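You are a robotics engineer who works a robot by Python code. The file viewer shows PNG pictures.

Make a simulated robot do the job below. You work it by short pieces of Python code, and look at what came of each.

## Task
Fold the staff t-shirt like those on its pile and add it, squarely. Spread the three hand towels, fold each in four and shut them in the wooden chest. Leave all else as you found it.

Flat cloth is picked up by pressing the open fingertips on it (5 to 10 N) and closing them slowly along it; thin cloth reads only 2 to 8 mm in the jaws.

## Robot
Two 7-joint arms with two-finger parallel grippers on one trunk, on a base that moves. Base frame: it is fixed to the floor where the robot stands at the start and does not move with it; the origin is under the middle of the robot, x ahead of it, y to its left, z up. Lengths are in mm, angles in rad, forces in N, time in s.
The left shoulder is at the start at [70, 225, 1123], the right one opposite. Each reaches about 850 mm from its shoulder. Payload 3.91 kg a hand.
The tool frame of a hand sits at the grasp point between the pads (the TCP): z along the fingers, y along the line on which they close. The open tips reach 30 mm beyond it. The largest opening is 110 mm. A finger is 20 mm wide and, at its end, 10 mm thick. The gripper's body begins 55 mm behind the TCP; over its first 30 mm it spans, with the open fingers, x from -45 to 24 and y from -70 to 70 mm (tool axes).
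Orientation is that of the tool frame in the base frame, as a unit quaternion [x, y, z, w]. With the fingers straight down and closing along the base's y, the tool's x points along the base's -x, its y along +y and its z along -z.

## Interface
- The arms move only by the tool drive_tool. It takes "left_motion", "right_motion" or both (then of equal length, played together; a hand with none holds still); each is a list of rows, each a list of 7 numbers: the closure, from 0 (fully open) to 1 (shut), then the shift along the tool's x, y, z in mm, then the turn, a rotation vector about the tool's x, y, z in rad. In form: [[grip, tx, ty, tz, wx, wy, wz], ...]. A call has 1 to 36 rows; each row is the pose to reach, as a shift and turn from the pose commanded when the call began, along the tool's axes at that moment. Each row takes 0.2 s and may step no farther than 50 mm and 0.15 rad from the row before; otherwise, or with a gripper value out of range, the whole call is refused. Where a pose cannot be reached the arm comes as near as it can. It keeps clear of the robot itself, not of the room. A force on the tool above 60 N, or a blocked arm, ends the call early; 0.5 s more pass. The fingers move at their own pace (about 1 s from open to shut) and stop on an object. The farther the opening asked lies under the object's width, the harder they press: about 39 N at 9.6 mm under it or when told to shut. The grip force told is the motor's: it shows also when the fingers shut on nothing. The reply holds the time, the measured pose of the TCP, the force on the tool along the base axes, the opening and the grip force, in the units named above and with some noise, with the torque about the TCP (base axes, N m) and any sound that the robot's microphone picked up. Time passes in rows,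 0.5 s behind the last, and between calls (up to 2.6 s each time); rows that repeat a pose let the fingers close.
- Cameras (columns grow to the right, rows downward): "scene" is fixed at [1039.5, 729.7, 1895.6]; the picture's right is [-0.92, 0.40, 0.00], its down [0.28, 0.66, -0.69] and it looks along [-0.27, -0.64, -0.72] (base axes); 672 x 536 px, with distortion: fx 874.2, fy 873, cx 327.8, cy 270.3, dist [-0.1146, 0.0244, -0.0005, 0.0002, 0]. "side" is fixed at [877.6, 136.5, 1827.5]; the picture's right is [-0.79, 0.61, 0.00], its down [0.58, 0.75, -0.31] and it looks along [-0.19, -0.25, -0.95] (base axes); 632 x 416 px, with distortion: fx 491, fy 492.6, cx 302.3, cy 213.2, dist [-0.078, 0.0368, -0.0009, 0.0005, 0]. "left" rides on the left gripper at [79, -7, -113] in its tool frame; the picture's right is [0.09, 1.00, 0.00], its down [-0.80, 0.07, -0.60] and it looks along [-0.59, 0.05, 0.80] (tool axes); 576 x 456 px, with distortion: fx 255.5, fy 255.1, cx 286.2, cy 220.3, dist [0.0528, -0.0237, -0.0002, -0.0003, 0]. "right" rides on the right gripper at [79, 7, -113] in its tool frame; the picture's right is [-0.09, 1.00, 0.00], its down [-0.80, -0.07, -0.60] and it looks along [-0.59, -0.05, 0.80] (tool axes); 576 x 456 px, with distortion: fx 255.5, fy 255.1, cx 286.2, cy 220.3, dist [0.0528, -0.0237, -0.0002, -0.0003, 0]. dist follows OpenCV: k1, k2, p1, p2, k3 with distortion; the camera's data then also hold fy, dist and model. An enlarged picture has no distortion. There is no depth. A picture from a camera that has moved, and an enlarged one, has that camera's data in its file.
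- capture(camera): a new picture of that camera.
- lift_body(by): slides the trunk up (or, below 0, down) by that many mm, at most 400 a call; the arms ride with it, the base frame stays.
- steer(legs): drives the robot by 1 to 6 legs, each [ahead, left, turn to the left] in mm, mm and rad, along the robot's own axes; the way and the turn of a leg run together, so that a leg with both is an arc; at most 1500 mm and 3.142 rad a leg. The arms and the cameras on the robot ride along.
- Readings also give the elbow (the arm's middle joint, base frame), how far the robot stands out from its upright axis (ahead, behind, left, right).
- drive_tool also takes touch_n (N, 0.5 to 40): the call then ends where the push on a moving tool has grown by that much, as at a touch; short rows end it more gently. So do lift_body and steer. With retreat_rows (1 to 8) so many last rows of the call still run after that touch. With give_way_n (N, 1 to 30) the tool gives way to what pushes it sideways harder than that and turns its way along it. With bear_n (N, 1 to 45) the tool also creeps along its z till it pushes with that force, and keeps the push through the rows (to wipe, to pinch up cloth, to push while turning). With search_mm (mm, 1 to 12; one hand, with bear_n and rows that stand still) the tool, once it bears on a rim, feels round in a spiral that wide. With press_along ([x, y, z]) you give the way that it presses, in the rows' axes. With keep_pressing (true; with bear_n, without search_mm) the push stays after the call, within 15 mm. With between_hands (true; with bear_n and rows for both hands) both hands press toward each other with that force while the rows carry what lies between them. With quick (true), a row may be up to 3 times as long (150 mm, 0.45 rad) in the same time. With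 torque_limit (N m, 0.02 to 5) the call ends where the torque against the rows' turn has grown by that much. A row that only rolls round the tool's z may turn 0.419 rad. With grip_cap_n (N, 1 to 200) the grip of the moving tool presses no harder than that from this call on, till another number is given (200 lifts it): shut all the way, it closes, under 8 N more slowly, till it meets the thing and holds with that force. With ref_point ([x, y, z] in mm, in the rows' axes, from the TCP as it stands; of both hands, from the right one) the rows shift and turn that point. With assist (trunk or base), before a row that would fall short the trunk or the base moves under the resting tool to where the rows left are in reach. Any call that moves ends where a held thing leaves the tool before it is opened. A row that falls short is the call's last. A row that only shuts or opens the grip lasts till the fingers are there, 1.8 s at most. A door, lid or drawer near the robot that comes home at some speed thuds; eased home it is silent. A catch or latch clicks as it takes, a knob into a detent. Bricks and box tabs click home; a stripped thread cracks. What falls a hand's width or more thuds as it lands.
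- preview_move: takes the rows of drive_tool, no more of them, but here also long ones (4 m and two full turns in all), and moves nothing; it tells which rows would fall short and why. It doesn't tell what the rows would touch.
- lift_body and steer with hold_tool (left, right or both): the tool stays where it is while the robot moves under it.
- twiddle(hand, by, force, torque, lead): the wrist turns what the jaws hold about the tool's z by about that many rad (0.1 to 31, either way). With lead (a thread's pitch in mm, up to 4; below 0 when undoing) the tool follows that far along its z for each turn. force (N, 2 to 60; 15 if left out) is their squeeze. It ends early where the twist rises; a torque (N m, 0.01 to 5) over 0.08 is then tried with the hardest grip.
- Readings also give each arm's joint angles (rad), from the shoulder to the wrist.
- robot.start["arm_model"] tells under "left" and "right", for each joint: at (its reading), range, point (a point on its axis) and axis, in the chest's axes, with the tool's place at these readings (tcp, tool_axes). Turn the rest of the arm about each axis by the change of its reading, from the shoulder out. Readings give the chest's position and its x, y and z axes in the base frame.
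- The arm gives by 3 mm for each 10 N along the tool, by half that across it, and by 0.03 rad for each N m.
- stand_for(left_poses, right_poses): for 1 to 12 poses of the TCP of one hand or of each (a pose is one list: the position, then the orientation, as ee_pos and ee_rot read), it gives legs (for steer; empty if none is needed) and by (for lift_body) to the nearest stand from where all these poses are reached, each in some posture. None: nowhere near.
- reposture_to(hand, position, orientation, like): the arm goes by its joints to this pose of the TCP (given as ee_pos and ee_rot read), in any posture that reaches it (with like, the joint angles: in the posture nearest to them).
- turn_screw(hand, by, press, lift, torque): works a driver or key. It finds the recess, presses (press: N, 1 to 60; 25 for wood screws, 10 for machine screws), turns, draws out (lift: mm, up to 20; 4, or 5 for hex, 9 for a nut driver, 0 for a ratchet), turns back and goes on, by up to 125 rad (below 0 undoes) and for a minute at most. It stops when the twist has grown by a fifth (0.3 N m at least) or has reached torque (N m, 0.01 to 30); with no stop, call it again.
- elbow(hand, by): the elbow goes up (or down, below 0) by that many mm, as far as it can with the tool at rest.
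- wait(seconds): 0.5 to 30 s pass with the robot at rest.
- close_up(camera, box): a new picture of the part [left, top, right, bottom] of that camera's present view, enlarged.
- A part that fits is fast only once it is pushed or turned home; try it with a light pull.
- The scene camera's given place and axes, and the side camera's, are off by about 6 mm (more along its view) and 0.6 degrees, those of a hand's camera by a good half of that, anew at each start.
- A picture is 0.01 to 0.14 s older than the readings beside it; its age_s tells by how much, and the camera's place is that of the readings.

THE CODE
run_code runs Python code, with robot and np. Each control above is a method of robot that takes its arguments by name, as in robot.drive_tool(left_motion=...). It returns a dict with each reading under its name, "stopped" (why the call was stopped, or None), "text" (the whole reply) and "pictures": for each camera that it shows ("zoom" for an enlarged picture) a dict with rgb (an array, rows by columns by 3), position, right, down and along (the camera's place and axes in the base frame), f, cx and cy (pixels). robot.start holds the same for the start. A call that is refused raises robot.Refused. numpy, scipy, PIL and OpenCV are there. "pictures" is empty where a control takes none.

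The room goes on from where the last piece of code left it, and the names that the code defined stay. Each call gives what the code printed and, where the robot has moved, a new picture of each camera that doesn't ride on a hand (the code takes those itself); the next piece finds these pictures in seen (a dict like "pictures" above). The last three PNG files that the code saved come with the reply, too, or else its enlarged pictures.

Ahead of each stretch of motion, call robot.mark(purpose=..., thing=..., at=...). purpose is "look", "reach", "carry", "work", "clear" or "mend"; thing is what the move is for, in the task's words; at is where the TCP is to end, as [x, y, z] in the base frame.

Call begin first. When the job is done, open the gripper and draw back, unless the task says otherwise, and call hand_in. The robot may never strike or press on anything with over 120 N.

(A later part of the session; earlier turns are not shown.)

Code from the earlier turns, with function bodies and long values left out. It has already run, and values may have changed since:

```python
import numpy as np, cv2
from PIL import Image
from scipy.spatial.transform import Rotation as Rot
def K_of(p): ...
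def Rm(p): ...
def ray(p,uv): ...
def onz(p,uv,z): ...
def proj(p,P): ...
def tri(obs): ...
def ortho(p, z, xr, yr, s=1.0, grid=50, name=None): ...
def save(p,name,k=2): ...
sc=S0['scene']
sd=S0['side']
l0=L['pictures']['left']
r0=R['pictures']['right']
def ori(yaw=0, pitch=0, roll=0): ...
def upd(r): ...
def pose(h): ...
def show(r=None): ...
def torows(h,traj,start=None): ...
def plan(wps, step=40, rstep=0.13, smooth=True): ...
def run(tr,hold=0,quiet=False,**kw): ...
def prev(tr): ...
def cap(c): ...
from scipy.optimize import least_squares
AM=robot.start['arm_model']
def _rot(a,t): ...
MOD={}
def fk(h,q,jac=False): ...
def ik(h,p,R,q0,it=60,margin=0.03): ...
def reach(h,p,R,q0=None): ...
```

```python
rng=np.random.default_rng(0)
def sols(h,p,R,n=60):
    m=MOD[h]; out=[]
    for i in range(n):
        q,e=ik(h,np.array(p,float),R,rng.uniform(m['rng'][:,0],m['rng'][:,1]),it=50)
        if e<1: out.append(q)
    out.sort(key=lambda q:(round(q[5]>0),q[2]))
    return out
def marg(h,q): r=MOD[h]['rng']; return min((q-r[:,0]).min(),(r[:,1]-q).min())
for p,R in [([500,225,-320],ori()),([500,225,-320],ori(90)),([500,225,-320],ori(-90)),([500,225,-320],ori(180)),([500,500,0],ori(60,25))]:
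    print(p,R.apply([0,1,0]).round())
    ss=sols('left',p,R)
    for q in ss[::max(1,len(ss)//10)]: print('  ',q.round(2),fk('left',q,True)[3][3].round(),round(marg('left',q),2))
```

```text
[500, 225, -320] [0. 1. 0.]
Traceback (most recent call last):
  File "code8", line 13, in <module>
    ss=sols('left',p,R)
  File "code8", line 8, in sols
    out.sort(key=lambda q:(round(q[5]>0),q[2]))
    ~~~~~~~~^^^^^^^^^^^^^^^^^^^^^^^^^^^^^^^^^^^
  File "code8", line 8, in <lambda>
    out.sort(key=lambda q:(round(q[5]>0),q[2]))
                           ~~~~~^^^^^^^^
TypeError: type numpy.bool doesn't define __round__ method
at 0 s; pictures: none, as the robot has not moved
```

```python
def sols(h,p,R,n=60):
    m=MOD[h]; out=[]
    for i in range(n):
        q,e=ik(h,np.array(p,float),R,rng.uniform(m['rng'][:,0],m['rng'][:,1]),it=50)
        if e<1: out.append(q)
    out.sort(key=lambda q:(int(q[5]>0),q[2]))
    return out
for p,R in [([500,225,-320],ori()),([500,225,-320],ori(90)),([500,225,-320],ori(-90)),([500,225,-320],ori(180)),([500,500,0],ori(60,25))]:
    print(p,R.apply([0,1,0]).round())
    ss=sols('left',p,R)
    for q in ss[::max(1,len(ss)//10)]: print('  ',q.round(2),fk('left',q,True)[3][3].round(),round(marg('left',q),2))
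```

```text
[500, 225, -320] [0. 1. 0.]
   [ 1.54  0.77 -1.72  1.59 -1.41 -0.02  2.39] [295. 419.  -8.] 0.06
   [ 1.54  0.77 -1.71  1.59 -1.41 -0.02  2.39] [295. 419.  -9.] 0.06
   [ 1.52  0.77 -1.68  1.58 -1.42 -0.04  2.39] [295. 419. -13.] 0.04
   [ 1.51  0.77 -1.67  1.58 -1.43 -0.04  2.38] [295. 419. -15.] 0.03
   [ 2.01  0.58 -2.42  1.68 -0.94  0.3   2.61] [306. 378.  97.] 0.14
   [ 1.62  0.75 -1.83  1.6  -1.35  0.03  2.42] [297. 417.   8.] 0.12
[500, 225, -320] [-1.  0.  0.]
   [ 1.51  0.77 -1.67  1.58 -1.43 -0.04 -2.33] [295. 419. -14.] 0.04
   [ 1.51  0.77 -1.67  1.58 -1.43 -0.04 -2.33] [295. 419. -14.] 0.04
   [ 1.51  0.77 -1.67  1.58 -1.43 -0.04 -2.33] [295. 419. -14.] 0.04
   [ 1.51  0.77 -1.67  1.58 -1.43 -0.04 -2.33] [295. 419. -15.] 0.03
   [ 2.05  0.54 -2.49  1.7  -0.87  0.33 -2.06] [306. 369. 108.] 0.07
   [ 1.96  0.61 -2.35  1.67 -1.    0.27 -2.13] [305. 386.  86.] 0.21
   [ 1.88  0.67 -2.21  1.65 -1.11  0.2  -2.19] [303. 398.  64.] 0.36
[500, 225, -320] [1. 0. 0.]
   [ 1.57  0.76 -1.75  1.59 -1.39 -0.    0.83] [296. 418.  -3.] 0.08
   [ 1.54  0.77 -1.71  1.59 -1.41 -0.03  0.82] [295. 419. -10.] 0.05
   [ 1.53  0.77 -1.69  1.58 -1.42 -0.03  0.82] [295. 419. -11.] 0.05
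   [ 1.51  0.77 -1.67  1.58 -1.43 -0.04  0.81] [295. 419. -15.] 0.03
   [ 2.03  0.55 -2.47  1.69 -0.9   0.32  1.07] [306. 373. 104.] 0.1
   [ 1.97  0.6  -2.37  1.68 -0.99  0.28  1.02] [305. 384.  88.] 0.2
   [ 1.9   0.65 -2.25  1.66 -1.08  0.22  0.97] [304. 395.  70.] 0.31
   [ 1.74  0.72 -2.01  1.62 -1.24  0.11  0.89] [300. 410.  34.] 0.22
   [ 1.69  0.74 -1.93  1.61 -1.29  0.08  0.87] [299. 414.  21.] 0.17
   [ 1.68  0.74 -1.92  1.61 -1.3   0.07  0.87] [299. 414.  20.] 0.17
[500, 225, -320] [-0. -1.  0.]
   [ 1.56  0.76 -1.75  1.59 -1.39 -0.01 -0.74] [296. 418.  -4.] 0.07
   [ 1.54  0.76 -1.72  1.59 -1.41 -0.02 -0.75] [296. 419.  -8.] 0.06
   [ 1.53  0.77 -1.7   1.58 -1.41 -0.03 -0.75] [295. 419. -10.] 0.05
   [ 1.53  0.77 -1.7   1.58 -1.42 -0.03 -0.75] [295. 419. -11.] 0.05
   [ 1.52  0.77 -1.69  1.58 -1.42 -0.03 -0.76] [295. 419. -12.] 0.05
   [ 1.52  0.77 -1.69  1.58 -1.42 -0.03 -0.76] [295. 419. -12.] 0.04
   [ 1.51  0.77 -1.68  1.58 -1.43 -0.04 -0.76] [295. 419. -14.] 0.04
   [ 1.5   0.77 -1.66  1.58 -1.44 -0.05 -0.76] [295. 419. -16.] 0.03
   [ 1.5   0.77 -1.66  1.58 -1.44 -0.05 -0.76] [295. 419. -16.] 0.03
   [ 2.07  0.52 -2.54  1.7  -0.83  0.35 -0.47] [307. 363. 114.] 0.03
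   [ 2.07  0.52 -2.54  1.7  -0.83  0.35 -0.47] [307. 363. 114.] 0.03
   [ 2.06  0.52 -2.53  1.7  -0.84  0.34 -0.47] [307. 364. 113.] 0.04
   [ 2.05  0.53 -2.5   1.7  -0.86  0.33 -0.49] [307. 368. 110.] 0.06
   [ 2.05  0.54 -2.49  1.69 -0.87  0.33 -0.49] [307. 369. 108.] 0.07
   [ 1.98  0.6  -2.37  1.68 -0.98  0.28 -0.55] [305. 383.  89.] 0.19
   [ 1.81  0.7  -2.12  1.64 -1.17  0.16 -0.65] [302. 405.  49.] 0.29
   [ 1.73  0.73 -1.99  1.62 -1.26  0.1  -0.69] [300. 411.  30.] 0.21
[500, 500, 0] [-1.  1.  0.]
   [-0.27  2.54  0.17  1.51 -1.25  0.5   2.97] [151. 393. 235.] 0.03
   [-0.27  2.54  0.17  1.51 -1.25  0.5   2.97] [151. 393. 235.] 0.03
   [-0.32  2.43  0.33  1.47 -1.39  0.39  2.9 ] [155. 416. 215.] 0.07
   [-0.33  2.42  0.35  1.46 -1.41  0.38  2.89] [156. 419. 212.] 0.05
   [-0.33  2.4   0.37  1.46 -1.43  0.36  2.89] [157. 422. 209.] 0.04
   [-0.34  2.4   0.38  1.46 -1.43  0.36  2.88] [157. 422. 208.] 0.03
   [-0.34  2.4   0.38  1.46 -1.44  0.36  2.88] [157. 423. 208.] 0.03
   [ 2.06 -0.29  1.44  1.46  1.43  0.36 -1.84] [323. 160. 141.] 0.03
   [ 2.22 -0.3   1.68  1.51  1.22  0.52 -1.93] [298. 155. 177.] 0.1
   [ 2.6  -0.21  2.21  1.63  0.57  0.77 -2.29] [227. 180. 250.] 0.19
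   [ 2.72 -0.13  2.39  1.65  0.28  0.81 -2.45] [201. 201. 268.] 0.18
at 0 s; pictures: none, as the robot has not moved
```

```python
for uv in [(585,122),(545,97),(511,50),(547,52)]:
    print(uv,[onz(sd,uv,z).round() for z in (800,900,1000,1100)])
robot.mark(purpose='reach',thing='staff t-shirt',at=[575,1165,1267])
show(upd(robot.lift_body(by=150)))
l1=cap('left'); r1=cap('right')
show(upd(robot.steer(legs=[[0,950,0]])))
l2=cap('left'); r2=cap('right')
save(l2,'a.png'); save(r2,'b.png')
ortho(l2,795,(350,1350),(200,1900),0.8,100,'c.png');
```

```text
(585, 122) [array([ -9., 102., 800.]), array([ 78., 105., 900.]), array([ 164.,  109., 1000.]), array([ 250.,  112., 1100.])]
(545, 97) [array([ 20.,  -5., 800.]), array([103.,   9., 900.]), array([ 187.,   23., 1000.]), array([ 270.,   36., 1100.])]
(511, 50) [array([ -12., -152.,  800.]), array([  75., -124.,  900.]), array([ 161.,  -96., 1000.]), array([ 248.,  -68., 1100.])]
(547, 52) [array([-82., -92., 800.]), array([ 11., -70., 900.]), array([ 104.,  -47., 1000.]), array([ 198.,  -25., 1100.])]
t 2.3 stopped None base [1.1, -2.0, 0.003] chestz 1272.4
  left [576.5, 214.4, 1266.3] z [-0.  0. -1.] y [ 0.  1. -0.] F [-0.6, -1.3, 0.6] open 110.2 gf 0.1 q [ 2.45  0.17 -2.55  1.08 -1.46  1.08  2.09] el [273.0, 265.0, 1491.0]
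  right [411.7, -167.9, 1250.9] z [-0.  0. -1.] y [0. 1. 0.] F [2.1, -1.8, -1.4] open 110.2 gf 0.1 q [ 2.79  0.54 -2.27  1.94 -1.3   0.93  2.73] el [174.0, -366.0, 1517.0]
t 7.9 stopped None base [1.1, 955.7, -0.001] chestz 1272.4
  left [577.1, 1165.1, 1267.4] z [-0.  0. -1.] y [0. 1. 0.] F [-1.5, -0.7, 1.3] open 110.2 gf 0.0 q [ 2.45  0.17 -2.55  1.08 -1.46  1.09  2.09] el [274.0, 1217.0, 1491.0]
  right [411.5, 783.3, 1251.6] z [-0.  0. -1.] y [ 0.  1. -0.] F [1.9, -0.4, -2.7] open 110.2 gf 0.2 q [ 2.79  0.54 -2.27  1.94 -1.3   0.93  2.73] el [174.0, 587.0, 1517.0]
at 8 s; pictures: scene, side, a.png, b.png, c.png
```

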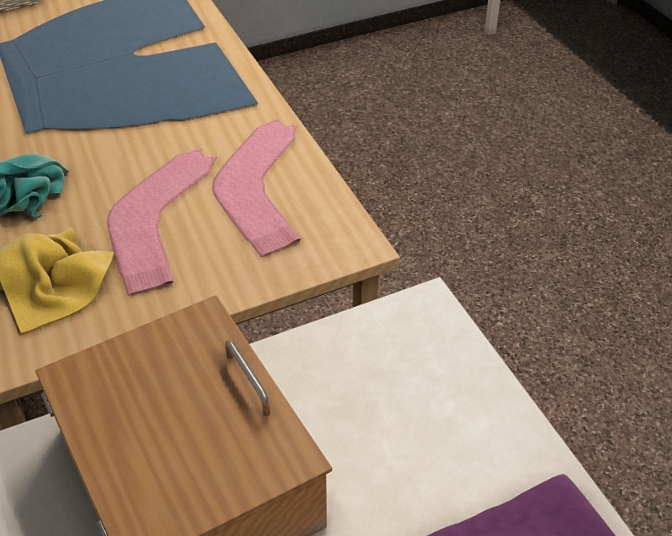

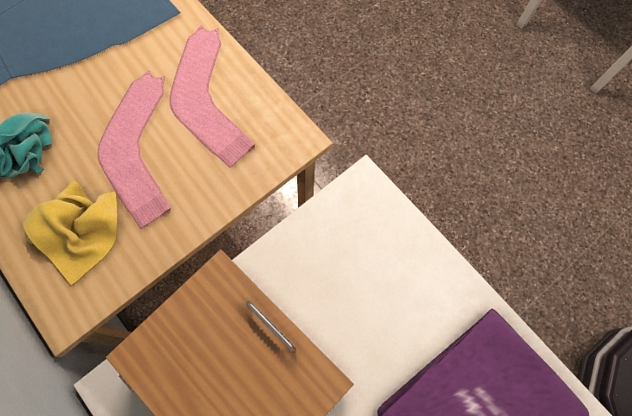

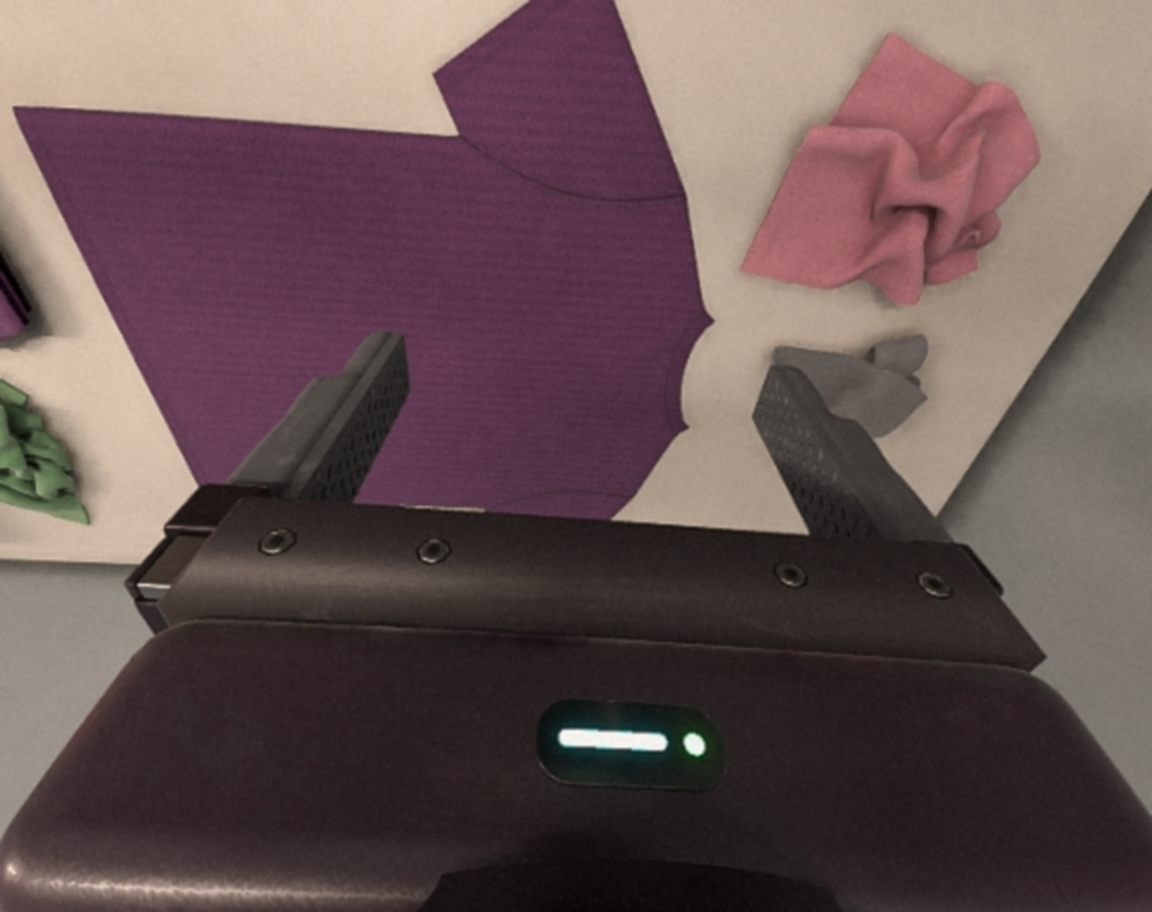

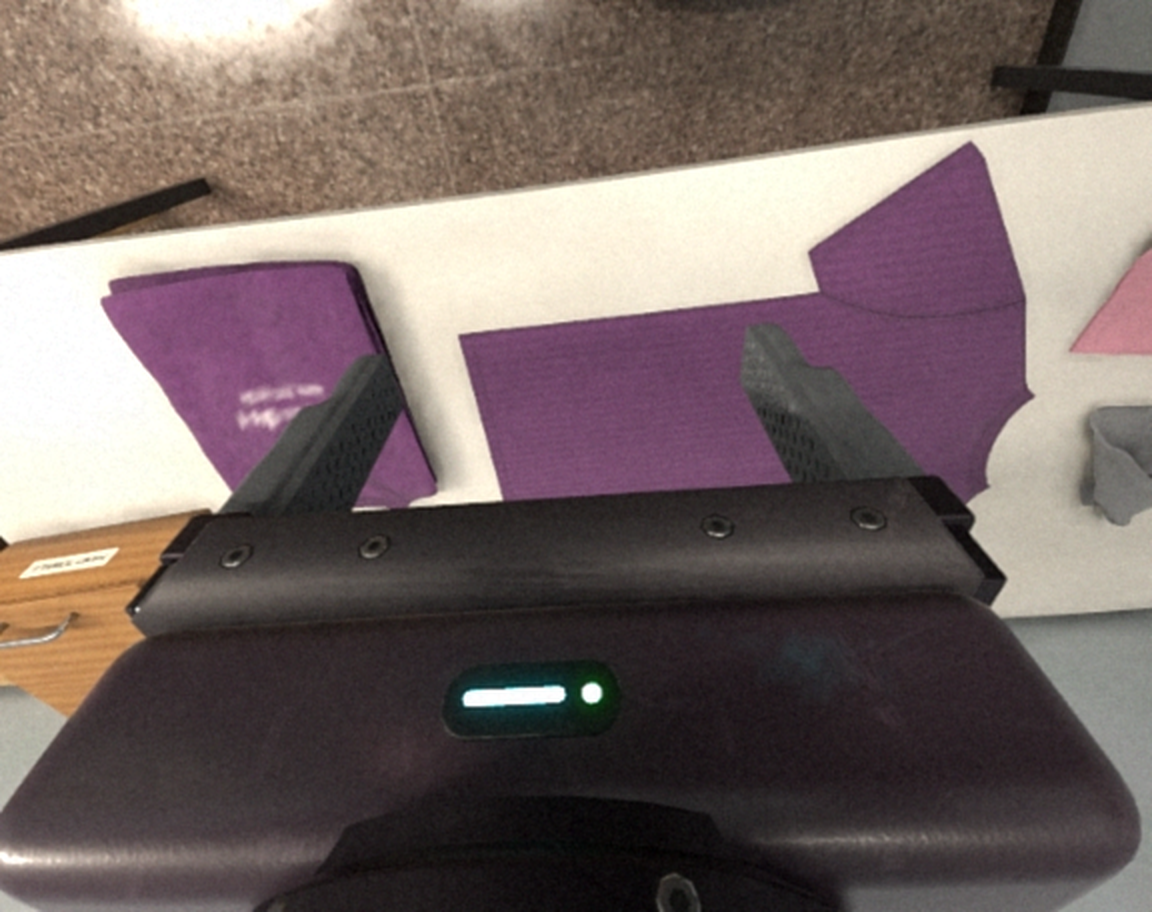

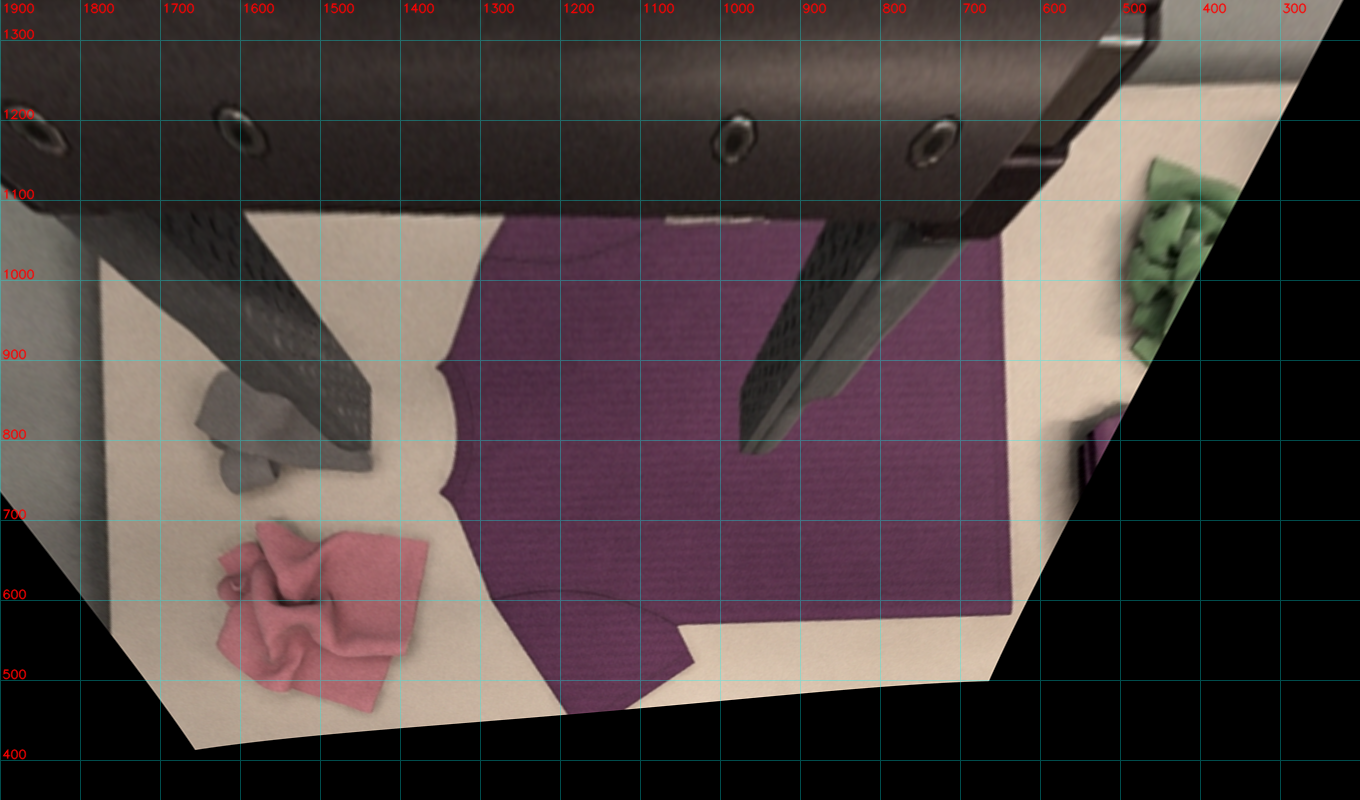

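```python
def zoom(c,box):
    return robot.close_up(camera=c,box=box)['pictures']['zoom']
z1=zoom('left',[360,5,540,165]); z2=zoom('left',[370,150,480,235]); z3=zoom('left',[0,180,90,270])
print(z1['rgb'].shape,z2['rgb'].shape,z3['rgb'].shape)
save(z1,'a.png',2);save(z2,'b.png',2);save(z3,'c.png',2)
```

```text
(454, 576, 3) (454, 576, 3) (454, 576, 3)
at 8 s; pictures: a.png, b.png, c.png
```

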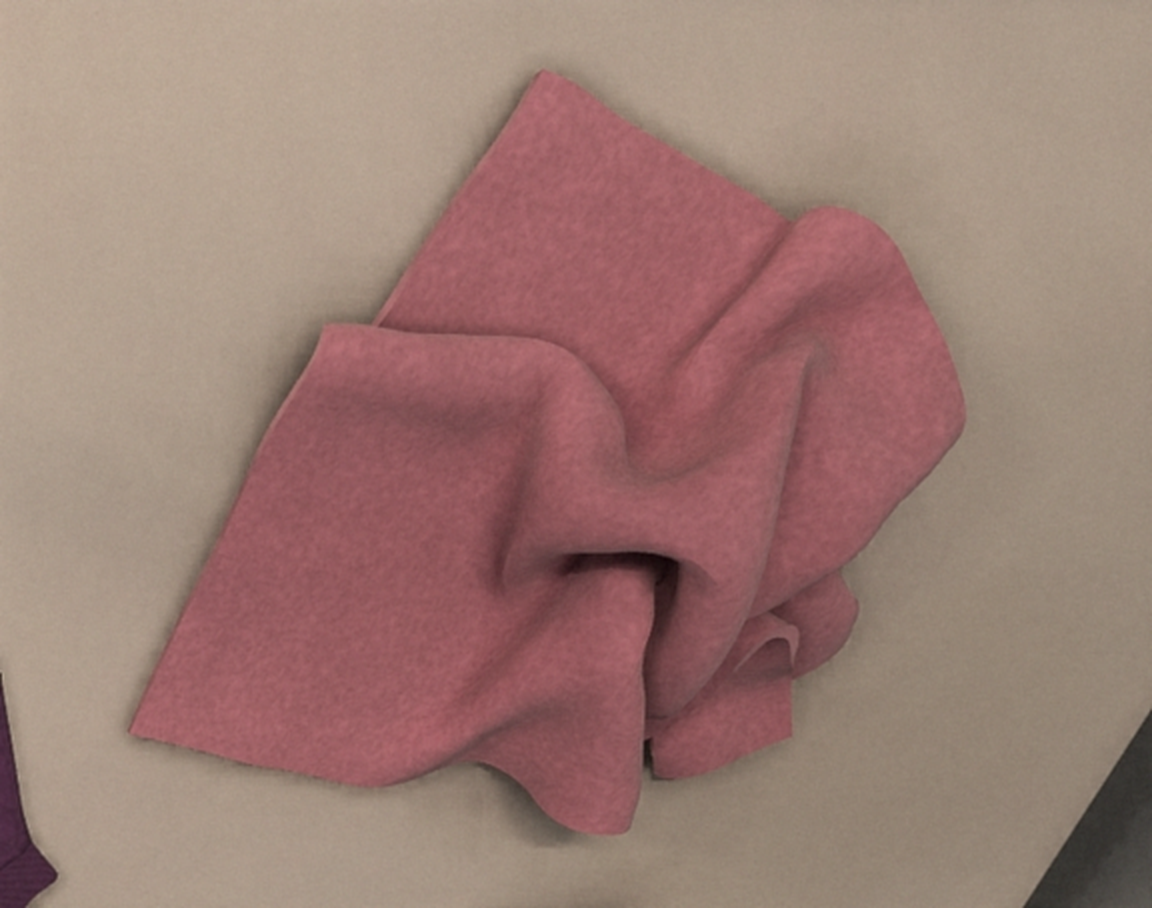

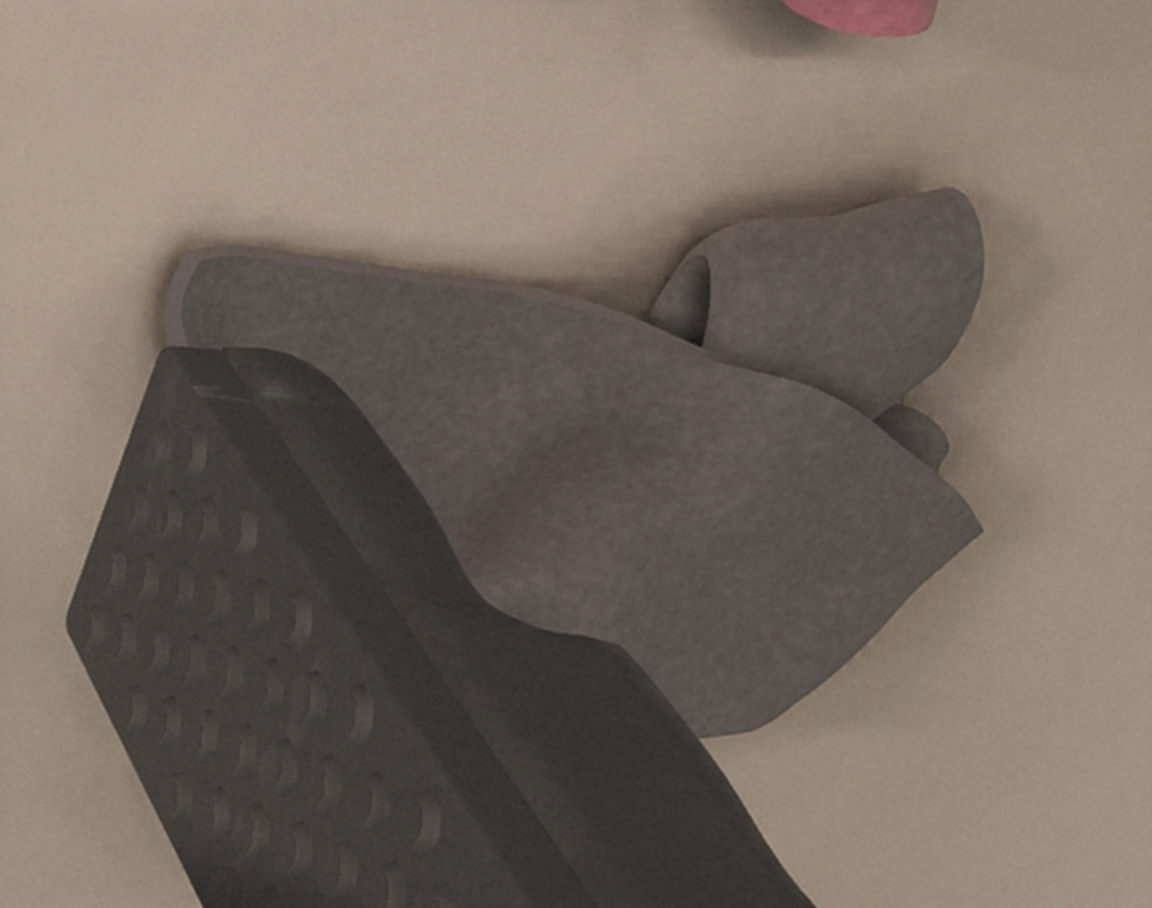

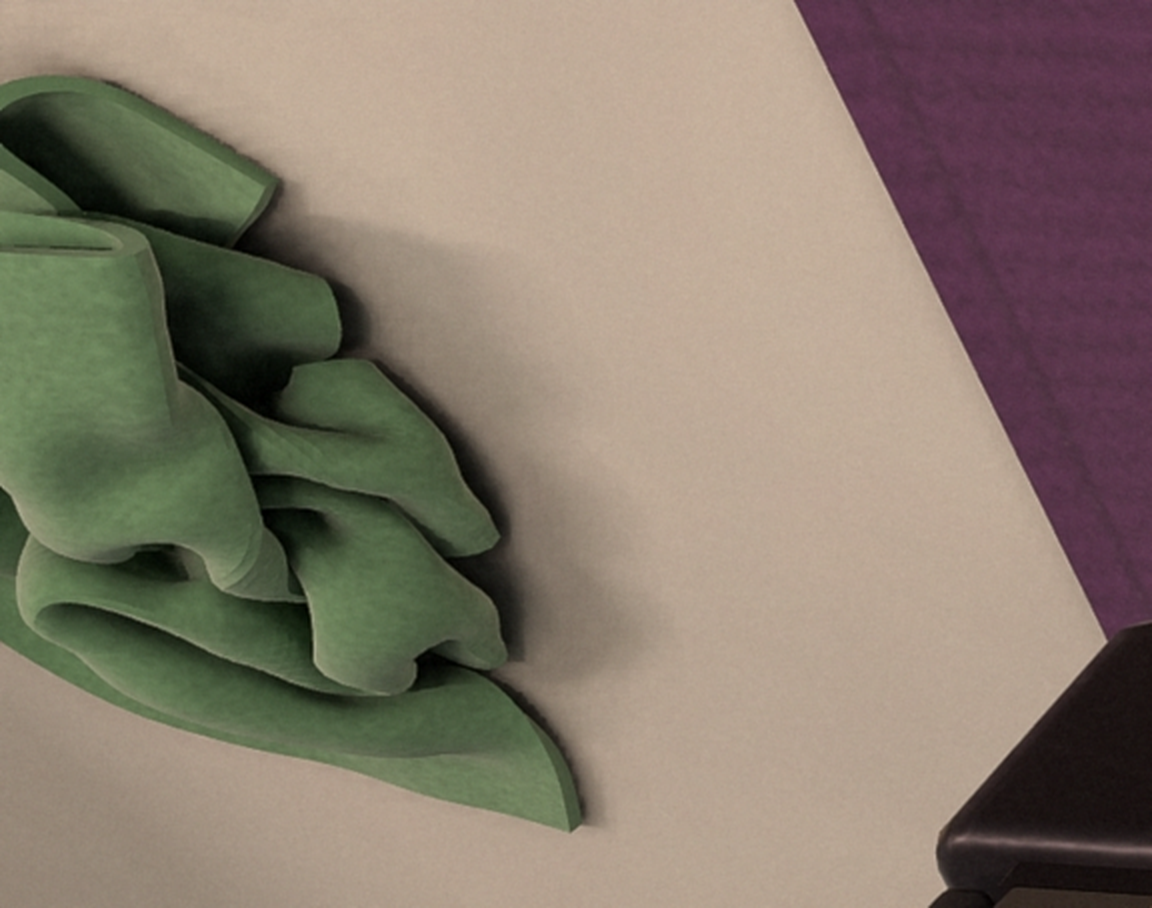

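```python
z1=zoom('scene',[0,215,130,345]); z2=zoom('scene',[0,135,100,235]); z3=zoom('right',[0,245,100,335])
save(z1,'a.png',2);save(z2,'b.png',2);Image.fromarray(z3['rgb'][::-1,::-1]).save('c.png')
```

```text
at 8 s; pictures: a.png, b.png, c.png
```

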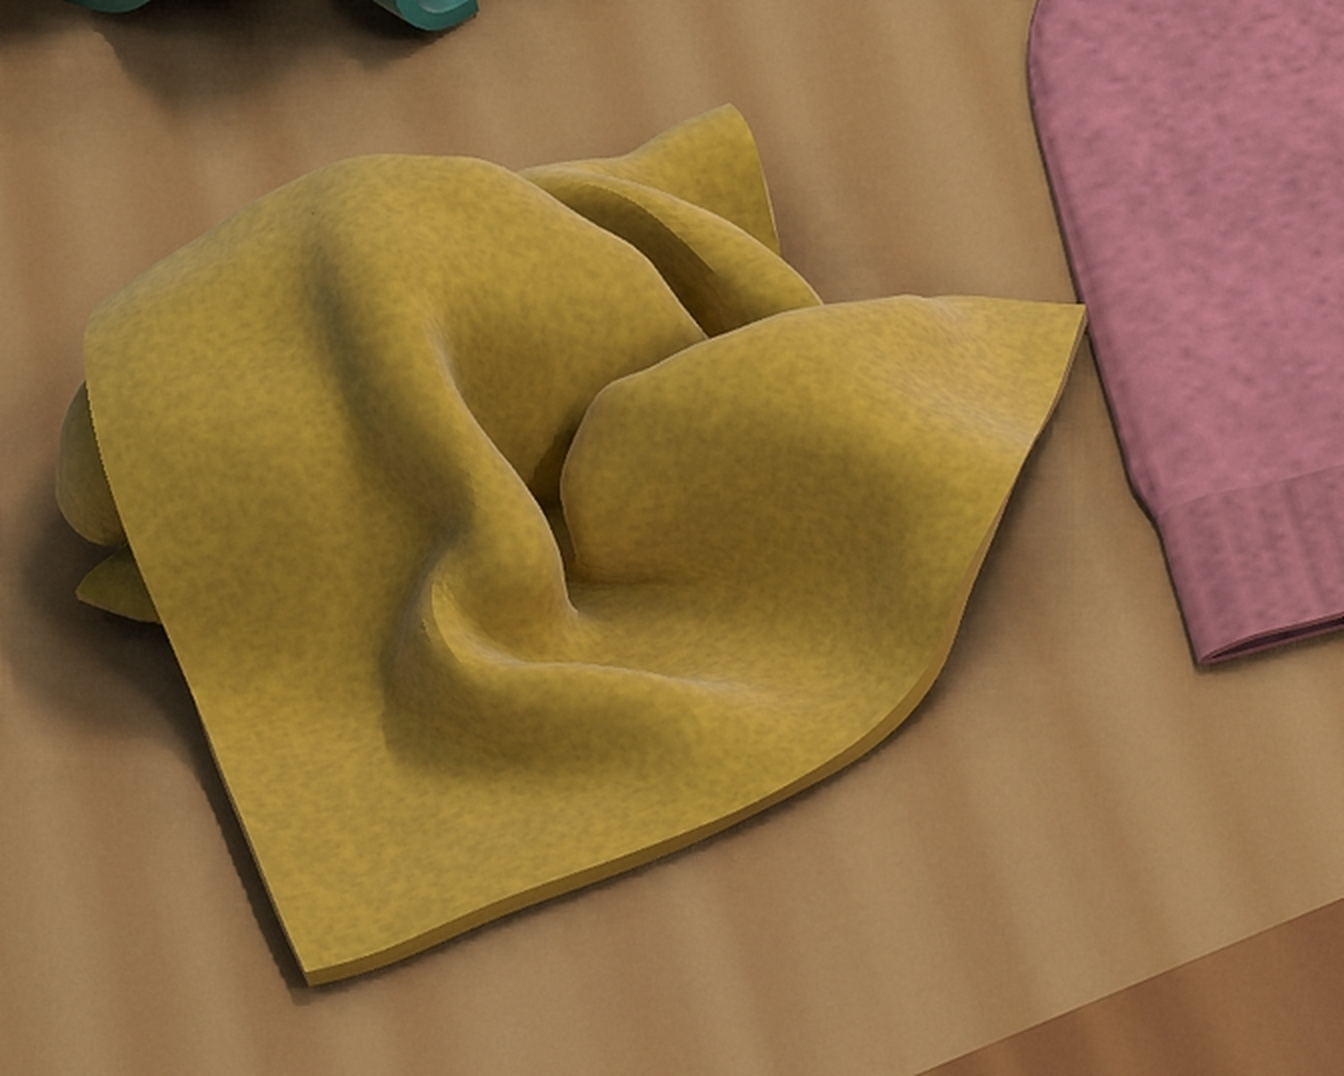

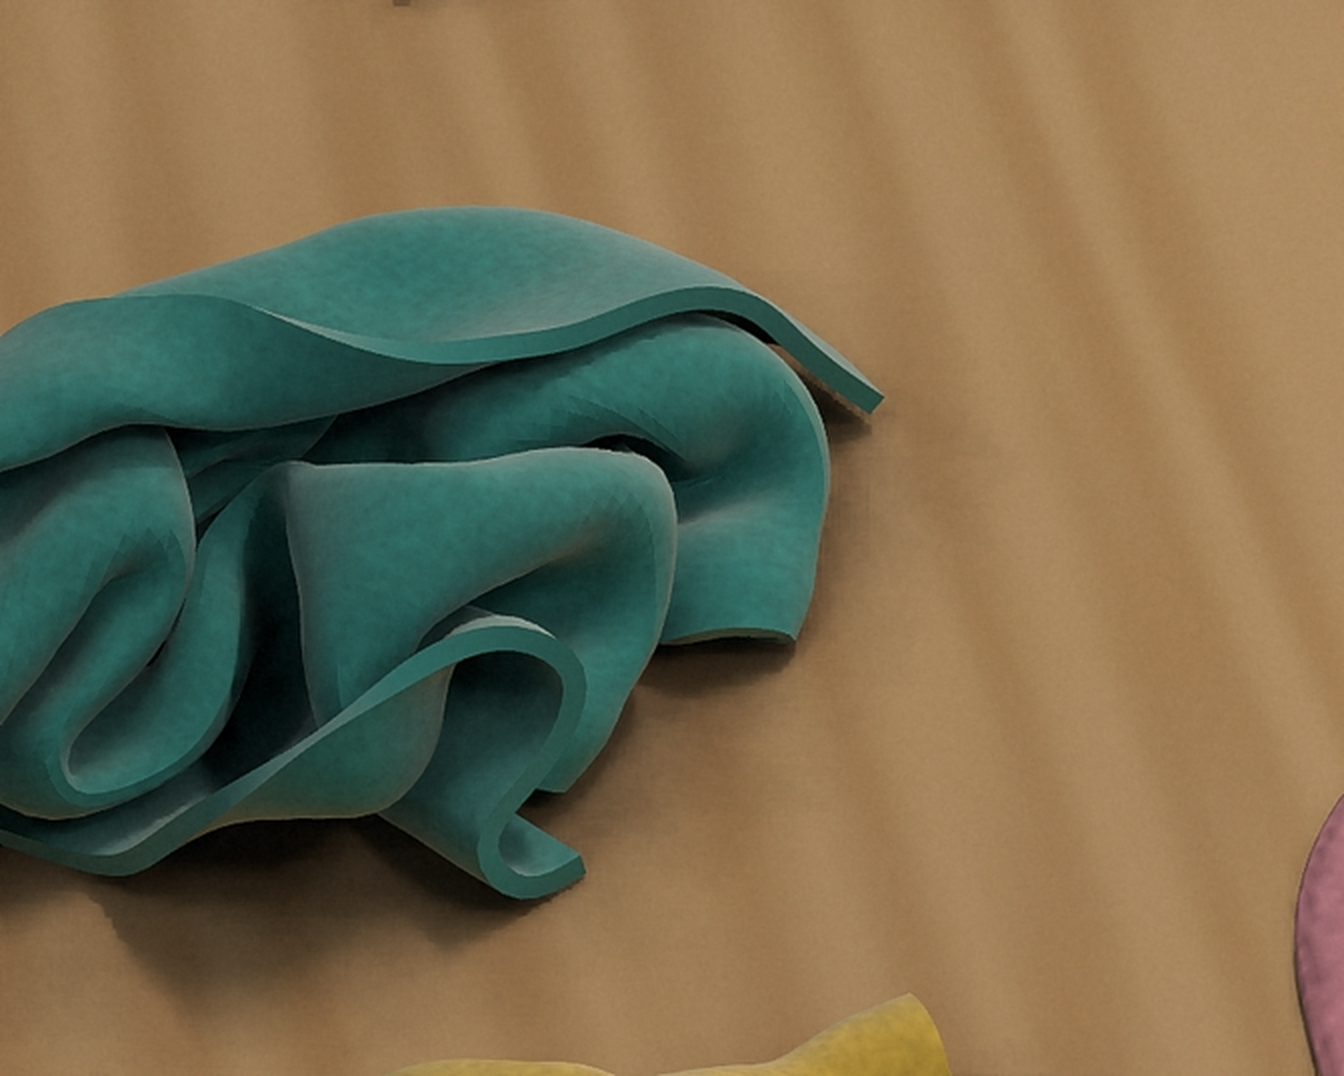

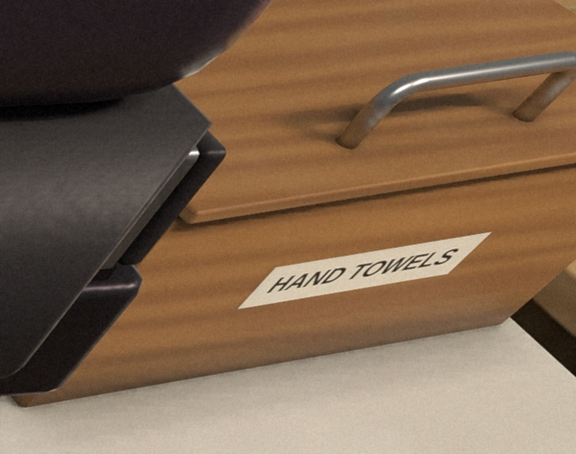

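```python
save(l1,'a.png'); save(r1,'b.png')
ortho(r2,795,(350,1000),(100,1600),0.9,100,'c.png');
```

```text
at 8 s; pictures: a.png, b.png, c.png
```

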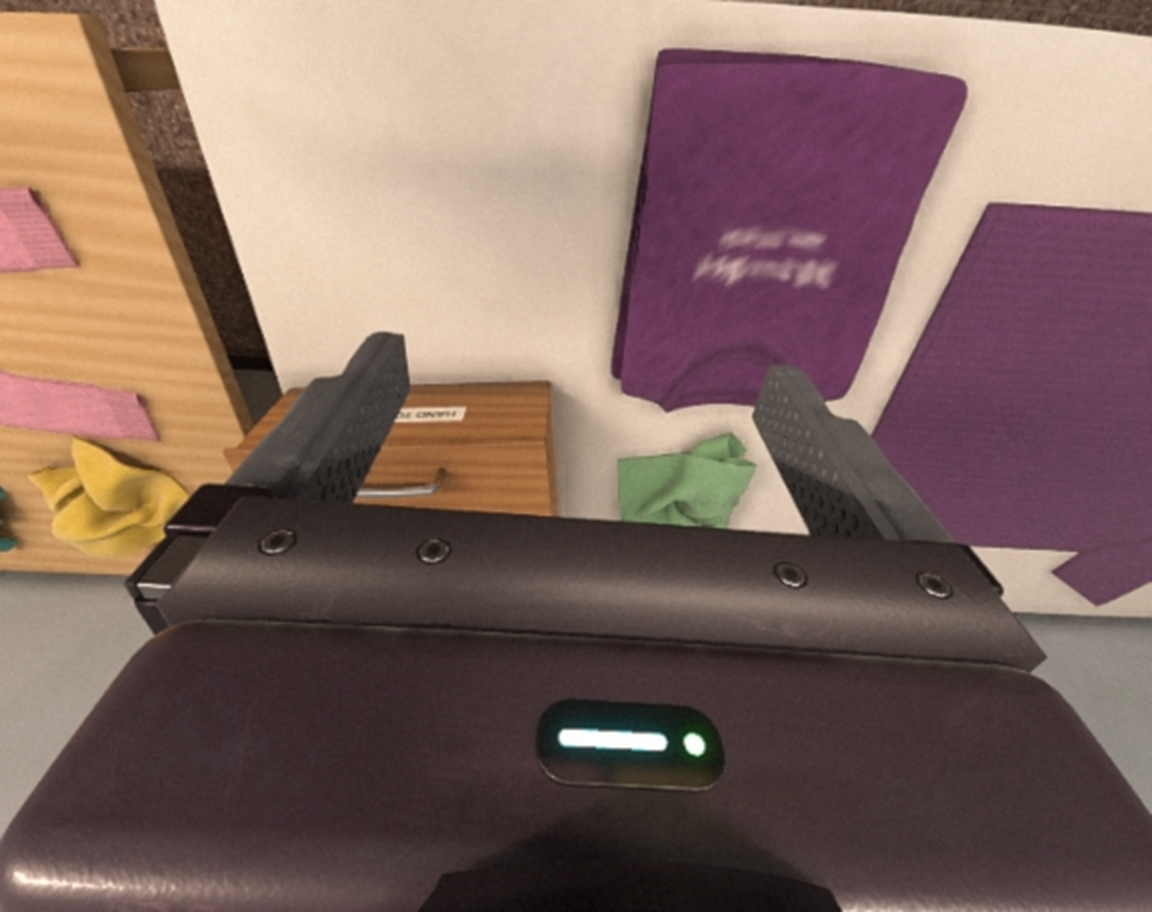

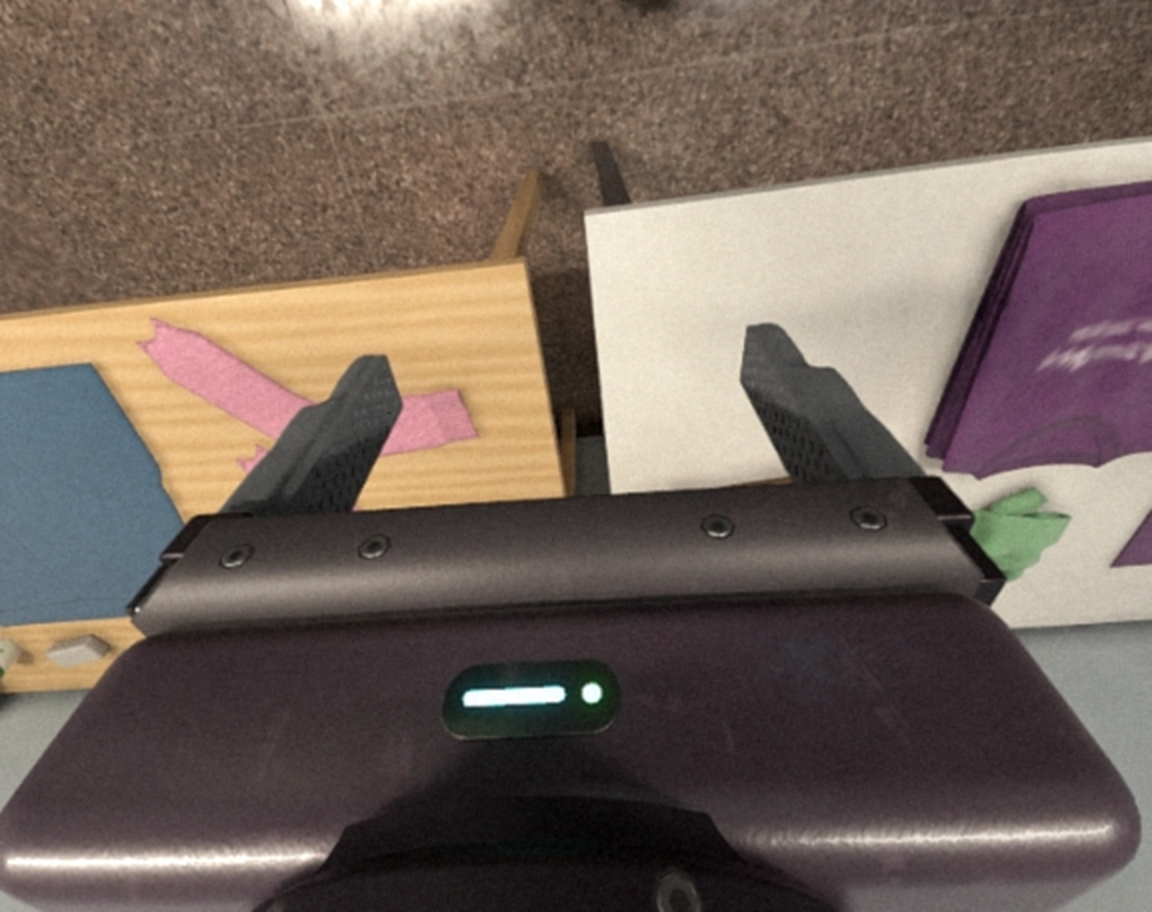

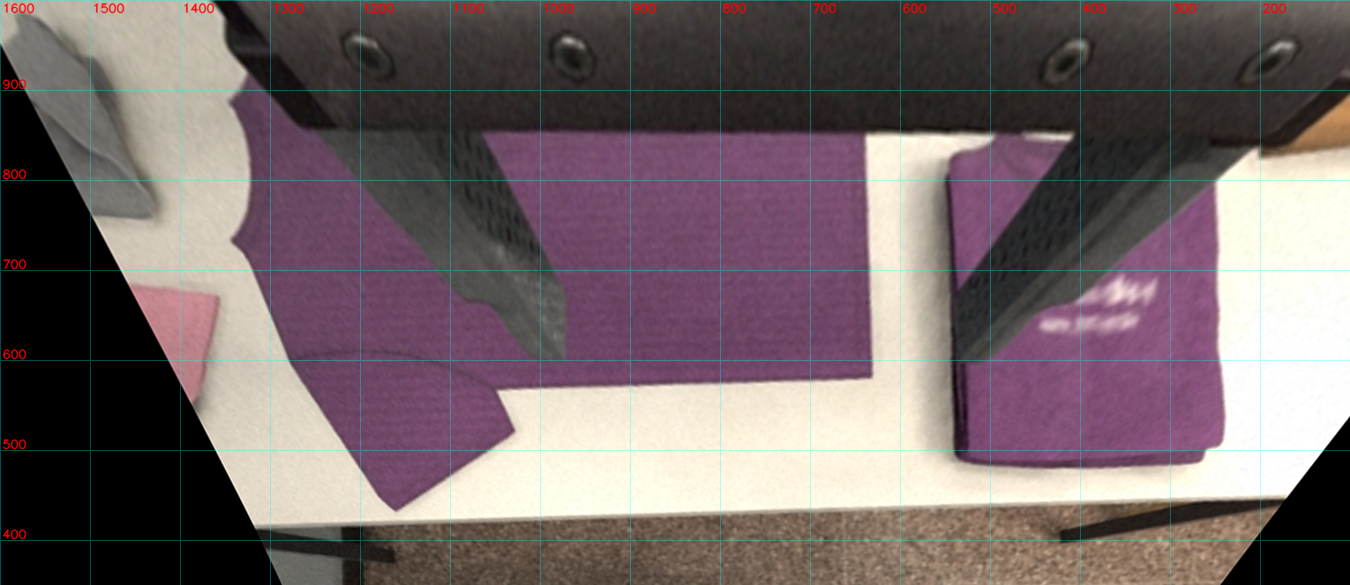

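```python
V={'l0':('left',l0),'l1':('left',l1),'l2':('left',l2),'r0':('right',r0),'r1':('right',r1),'r2':('right',r2),'sc':('scene',sc),'sd':('side',sd)}
F={'hemN':dict(l0=(1109,246),l1=(989,204),l2=(14,106),r2=(459,335)),
'wcorner':dict(r0=(588,260),r1=(585,214),sc=(882,555),sd=(732,310)),
'ocorner':dict(r0=(513,317),r1=(526,263),l1=(80,14),sc=(799,517),sd=(665,286)),
's1a':dict(r0=(431,464),r1=(458,391),l1=(30,188),sc=(600,480),sd=(509,291)),
's1b':dict(r1=(478,436),l1=(79,265),sc=(526,513),sd=(463,333)),
's2a':dict(l0=(40,465),l1=(137,393),sc=(346,564),sd=(341,419)),
's2b':dict(l0=(74,517),l1=(160,440),sc=(259,591),sd=(283,457)),
'armpitN':dict(l2=(458,135),r2=(819,292)),
'slvN':dict(l2=(433,74),r2=(808,253)),
'colN':dict(l2=(714,320),r2=(1034,396)),'colF':dict(l2=(690,427),r2=(989,487)),
'pink':dict(l2=(741,270),r2=(1070,350)),
'shorts':dict(r1=(91,364),sc=(515,207),sd=(360,25)),
'c1':dict(sc=(432,592),sd=(442,500),l1=(224,455)),
'c2':dict(sc=(664,940),sd=(708,768)),
'c3':dict(sc=(72,740),sd=(212,711)),
'cb':dict(l0=(545,451),l1=(551,381),r2=(211,510),sc=(654,1052)),
'pilecol':dict(l0=(686,489),l1=(667,411),r1=(978,478)),
}
CAL={c:np.zeros(6) for c in('left','right','scene','side')}
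def fix(p,c,cal=None,ref=None):
    x=(cal or CAL)[c]; q=dict(p); M=Rm(ref or p)
    dR=Rot.from_rotvec(M.T@x[:3]).as_matrix()
    for k in('right','down','along'): q[k]=dR@np.array(p[k],float)
    q['position']=np.array(p['position'],float)+M.T@x[3:]
    return q
def BA(F,V,zfix={}):
    names=list(F); cams=list(CAL)
    uvs={n:{v:np.array(uv)/2-0.25 for v,uv in F[n].items()} for n in names}
    X0=[tri([(V[v][1],uv) for v,uv in uvs[n].items()])[0] for n in names]
    def res(x):
        cal={c:x[6*i:6*i+6] for i,c in enumerate(cams)}; X=x[24:].reshape(-1,3); r=[]
        P={v:fix(V[v][1],V[v][0],cal) for v in V}
        for i,n in enumerate(names):
            for v,uv in uvs[n].items(): r+=list((proj(P[v],X[i])[0]-uv)/0.6)
            if n in zfix: r.append((X[i][2]-zfix[n])/1.0)
        for c in cams:
            k=0.55 if c in('left','right') else 1
            r+=list(cal[c][:3]/(0.008*k))+list(cal[c][3:]/(5*k))
        return np.array(r)
    s=least_squares(res,np.r_[np.zeros(24),np.ravel(X0)],loss='soft_l1',x_scale=np.r_[np.tile([.005]*3+[3]*3,4),np.full(3*len(names),3)])
    for i,c in enumerate(cams): CAL[c]=s.x[6*i:6*i+6]; print(c,np.degrees(CAL[c][:3]).round(2),CAL[c][3:].round(1))
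    X=s.x[24:].reshape(-1,3)
    for i,n in enumerate(names): print(n,X[i].round(1),{v:(proj(fix(V[v][1],V[v][0]),X[i])[0]-uv).round(1).tolist() for v,uv in uvs[n].items()})
BA(F,V)
```

```text
left [ 0.1  -0.29 -0.28] [-2.8 -2.8  2.3]
right [-0.06 -0.01 -0.  ] [ 1.5  0.1 -1.7]
scene [-0.06 -0.58  0.08] [-0.5  0.8 -2.8]
side [0.08 0.07 0.42] [-1.6  0.2 -5.3]
hemN [580.7 635.6 799.5] {'l0': [-0.1, -0.0], 'l1': [-0.0, -0.3], 'l2': [-0.1, 0.1], 'r2': [0.3, 0.2]}
wcorner [ 462.1 -157.2  791.9] {'r0': [0.2, -0.5], 'r1': [0.0, 0.3], 'sc': [-0.7, 0.1], 'sd': [0.3, -0.7]}
ocorner [ 505.9 -226.8  792.3] {'r0': [-0.4, 0.2], 'r1': [-0.5, 0.2], 'l1': [0.2, 0.0], 'sc': [0.5, -0.0], 'sd': [0.3, 0.4]}
s1a [ 654.4 -333.9  800.4] {'r0': [0.5, -0.2], 'r1': [-0.1, -0.3], 'l1': [0.1, 0.3], 'sc': [-0.1, -0.1], 'sd': [-0.1, -0.7]}
s1b [ 729.5 -322.4  798.4] {'r1': [0.4, 0.2], 'l1': [-0.5, -0.8], 'sc': [0.0, 0.1], 'sd': [-0.4, 0.7]}
s2a [ 894.7 -324.9  799. ] {'l0': [0.0, 0.4], 'l1': [0.1, -0.1], 'sc': [-0.0, 0.3], 'sd': [0.1, -1.0]}
s2b [ 972.  -326.8  797.1] {'l0': [0.2, -0.1], 'l1': [-0.1, 0.1], 'sc': [0.0, -0.1], 'sd': [-0.0, -0.0]}
armpitN [ 565.8 1048.2  801.6] {'l2': [0.0, -0.1], 'r2': [-0.0, 0.1]}
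slvN [ 521.  1028.1  801.6] {'l2': [-0.0, 0.0], 'r2': [0.0, -0.0]}
colN [ 728.3 1340.3  801.6] {'l2': [-0.2, 0.3], 'r2': [0.1, -0.3]}
colF [ 886.3 1348.2  796.3] {'l2': [-0.2, 0.3], 'r2': [0.1, -0.4]}
pink [ 667.8 1355.8  800.5] {'l2': [0.1, -0.1], 'r2': [-0.1, 0.2]}
shorts [ 582.  -763.3  799.8] {'r1': [-0.1, 0.0], 'sc': [0.0, -0.1], 'sd': [-0.0, 0.2]}
c1 [ 863.3 -131.7  946.4] {'sc': [-0.1, -0.4], 'sd': [0.1, 0.3], 'l1': [0.1, -0.3]}
c2 [820.1 202.9 940.8] {'sc': [0.1, -0.0], 'sd': [-0.1, 0.1]}
c3 [1137.3 -103.6  939.7] {'sc': [0.1, 0.0], 'sd': [-0.1, 0.0]}
cb [828.3 202.6 796.9] {'l0': [0.0, 0.1], 'l1': [-0.1, 0.2], 'r2': [-0.6, -0.2], 'sc': [0.0, 0.3]}
pilecol [846.5 354.8 818.8] {'l0': [0.2, -0.5], 'l1': [-0.2, 0.2], 'r1': [0.0, 0.4]}
at 8 s; pictures: none, as the robot has not moved
```

```python
def cap(c):
    return fix(robot.capture(camera=c)['pictures'][c],c)
def zoom(c,box):
    ref=robot.capture(camera=c)['pictures'][c]
    return fix(robot.close_up(camera=c,box=box)['pictures']['zoom'],c,ref=ref)
C={v:fix(V[v][1],V[v][0]) for v in V}
def P2(p,uv,z): return onz(p,np.array(uv,float)/2-0.25,z).round(1)
ZT=796
print('l2',P2(C['l2'],[(14,106),(458,135),(433,74),(684,193),(714,320),(690,427),(633,495),(487,511),(683,375)],799))
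print('r2',P2(C['r2'],[(459,335),(819,292),(808,253),(972,142),(1025,298),(1034,396),(989,487)],799))
print('l1',P2(C['l1'],[(989,204),(1078,551),(1052,572),(1097,604),(950,545)],799))
print('r1',P2(C['r1'],[(1112,566)],799))
# pile top
print('print end',tri([(C['l1'],(347.5,137)),(C['r1'],(520,184)),(C['l0'],(363,168))]))
print('top corner near right',tri([(C['l1'],(329,32)),(C['r1'],(516,106)),(C['l0'],(343,33)),(C['r2'],(50.5,150))]))
print('top corner far right',tri([(C['l1'],(311,195)),(C['r1'],(472,234)),(C['l0'],(316,233))]))
a=ortho(C['l1'],828,(440,900),(220,600),1.6,50); b=ortho(C['r2'],828,(440,900),(220,600),1.6,50)
Image.fromarray(np.hstack([a,b])).save('a.png')
z=zoom('right',[40,110,230,260]); Image.fromarray(z['rgb'][::-1,::-1]).resize((1152,908),Image.LANCZOS).save('b.png')
z=zoom('side',[370,295,600,416]); save(z,'c.png')
```

```text
l2 [[ 580.6  635.5  799. ]
 [ 566.3 1047.7  799. ]
 [ 521.1 1027.6  799. ]
 [ 596.9 1275.9  799. ]
 [ 728.6 1341.3  799. ]
 [ 883.3 1347.5  799. ]
 [1014.6 1289.3  799. ]
 [1068.1 1068.   799. ]
 [ 804.5 1320.7  799. ]]
r2 [[ 580.3  634.9  799. ]
 [ 566.7 1049.4  799. ]
 [ 522.  1029.2  799. ]
 [ 433.  1163.   799. ]
 [ 596.5 1277.5  799. ]
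 [ 731.2 1343.   799. ]
 [ 885.3 1346.   799. ]]
l1 [[ 581.3  636.3  799. ]
 [1062.6 1063.5  799. ]
 [1114.9 1054.6  799. ]
 [1187.6 1184.3  799. ]
 [1069.5  858.   799. ]]
r1 [1075.9  655.3  799. ]
print end (array([664.6, 345. , 837.4]), [1.0, 0.1, 1.1])
top corner near right (array([495.9, 274.5, 825.3]), [0.9, 1.8, 0.8, 2.7])
top corner far right (array([810.9, 290.7, 834.2]), [0.9, 0.9, 0.6])
at 8 s; pictures: a.png, b.png, c.png
```

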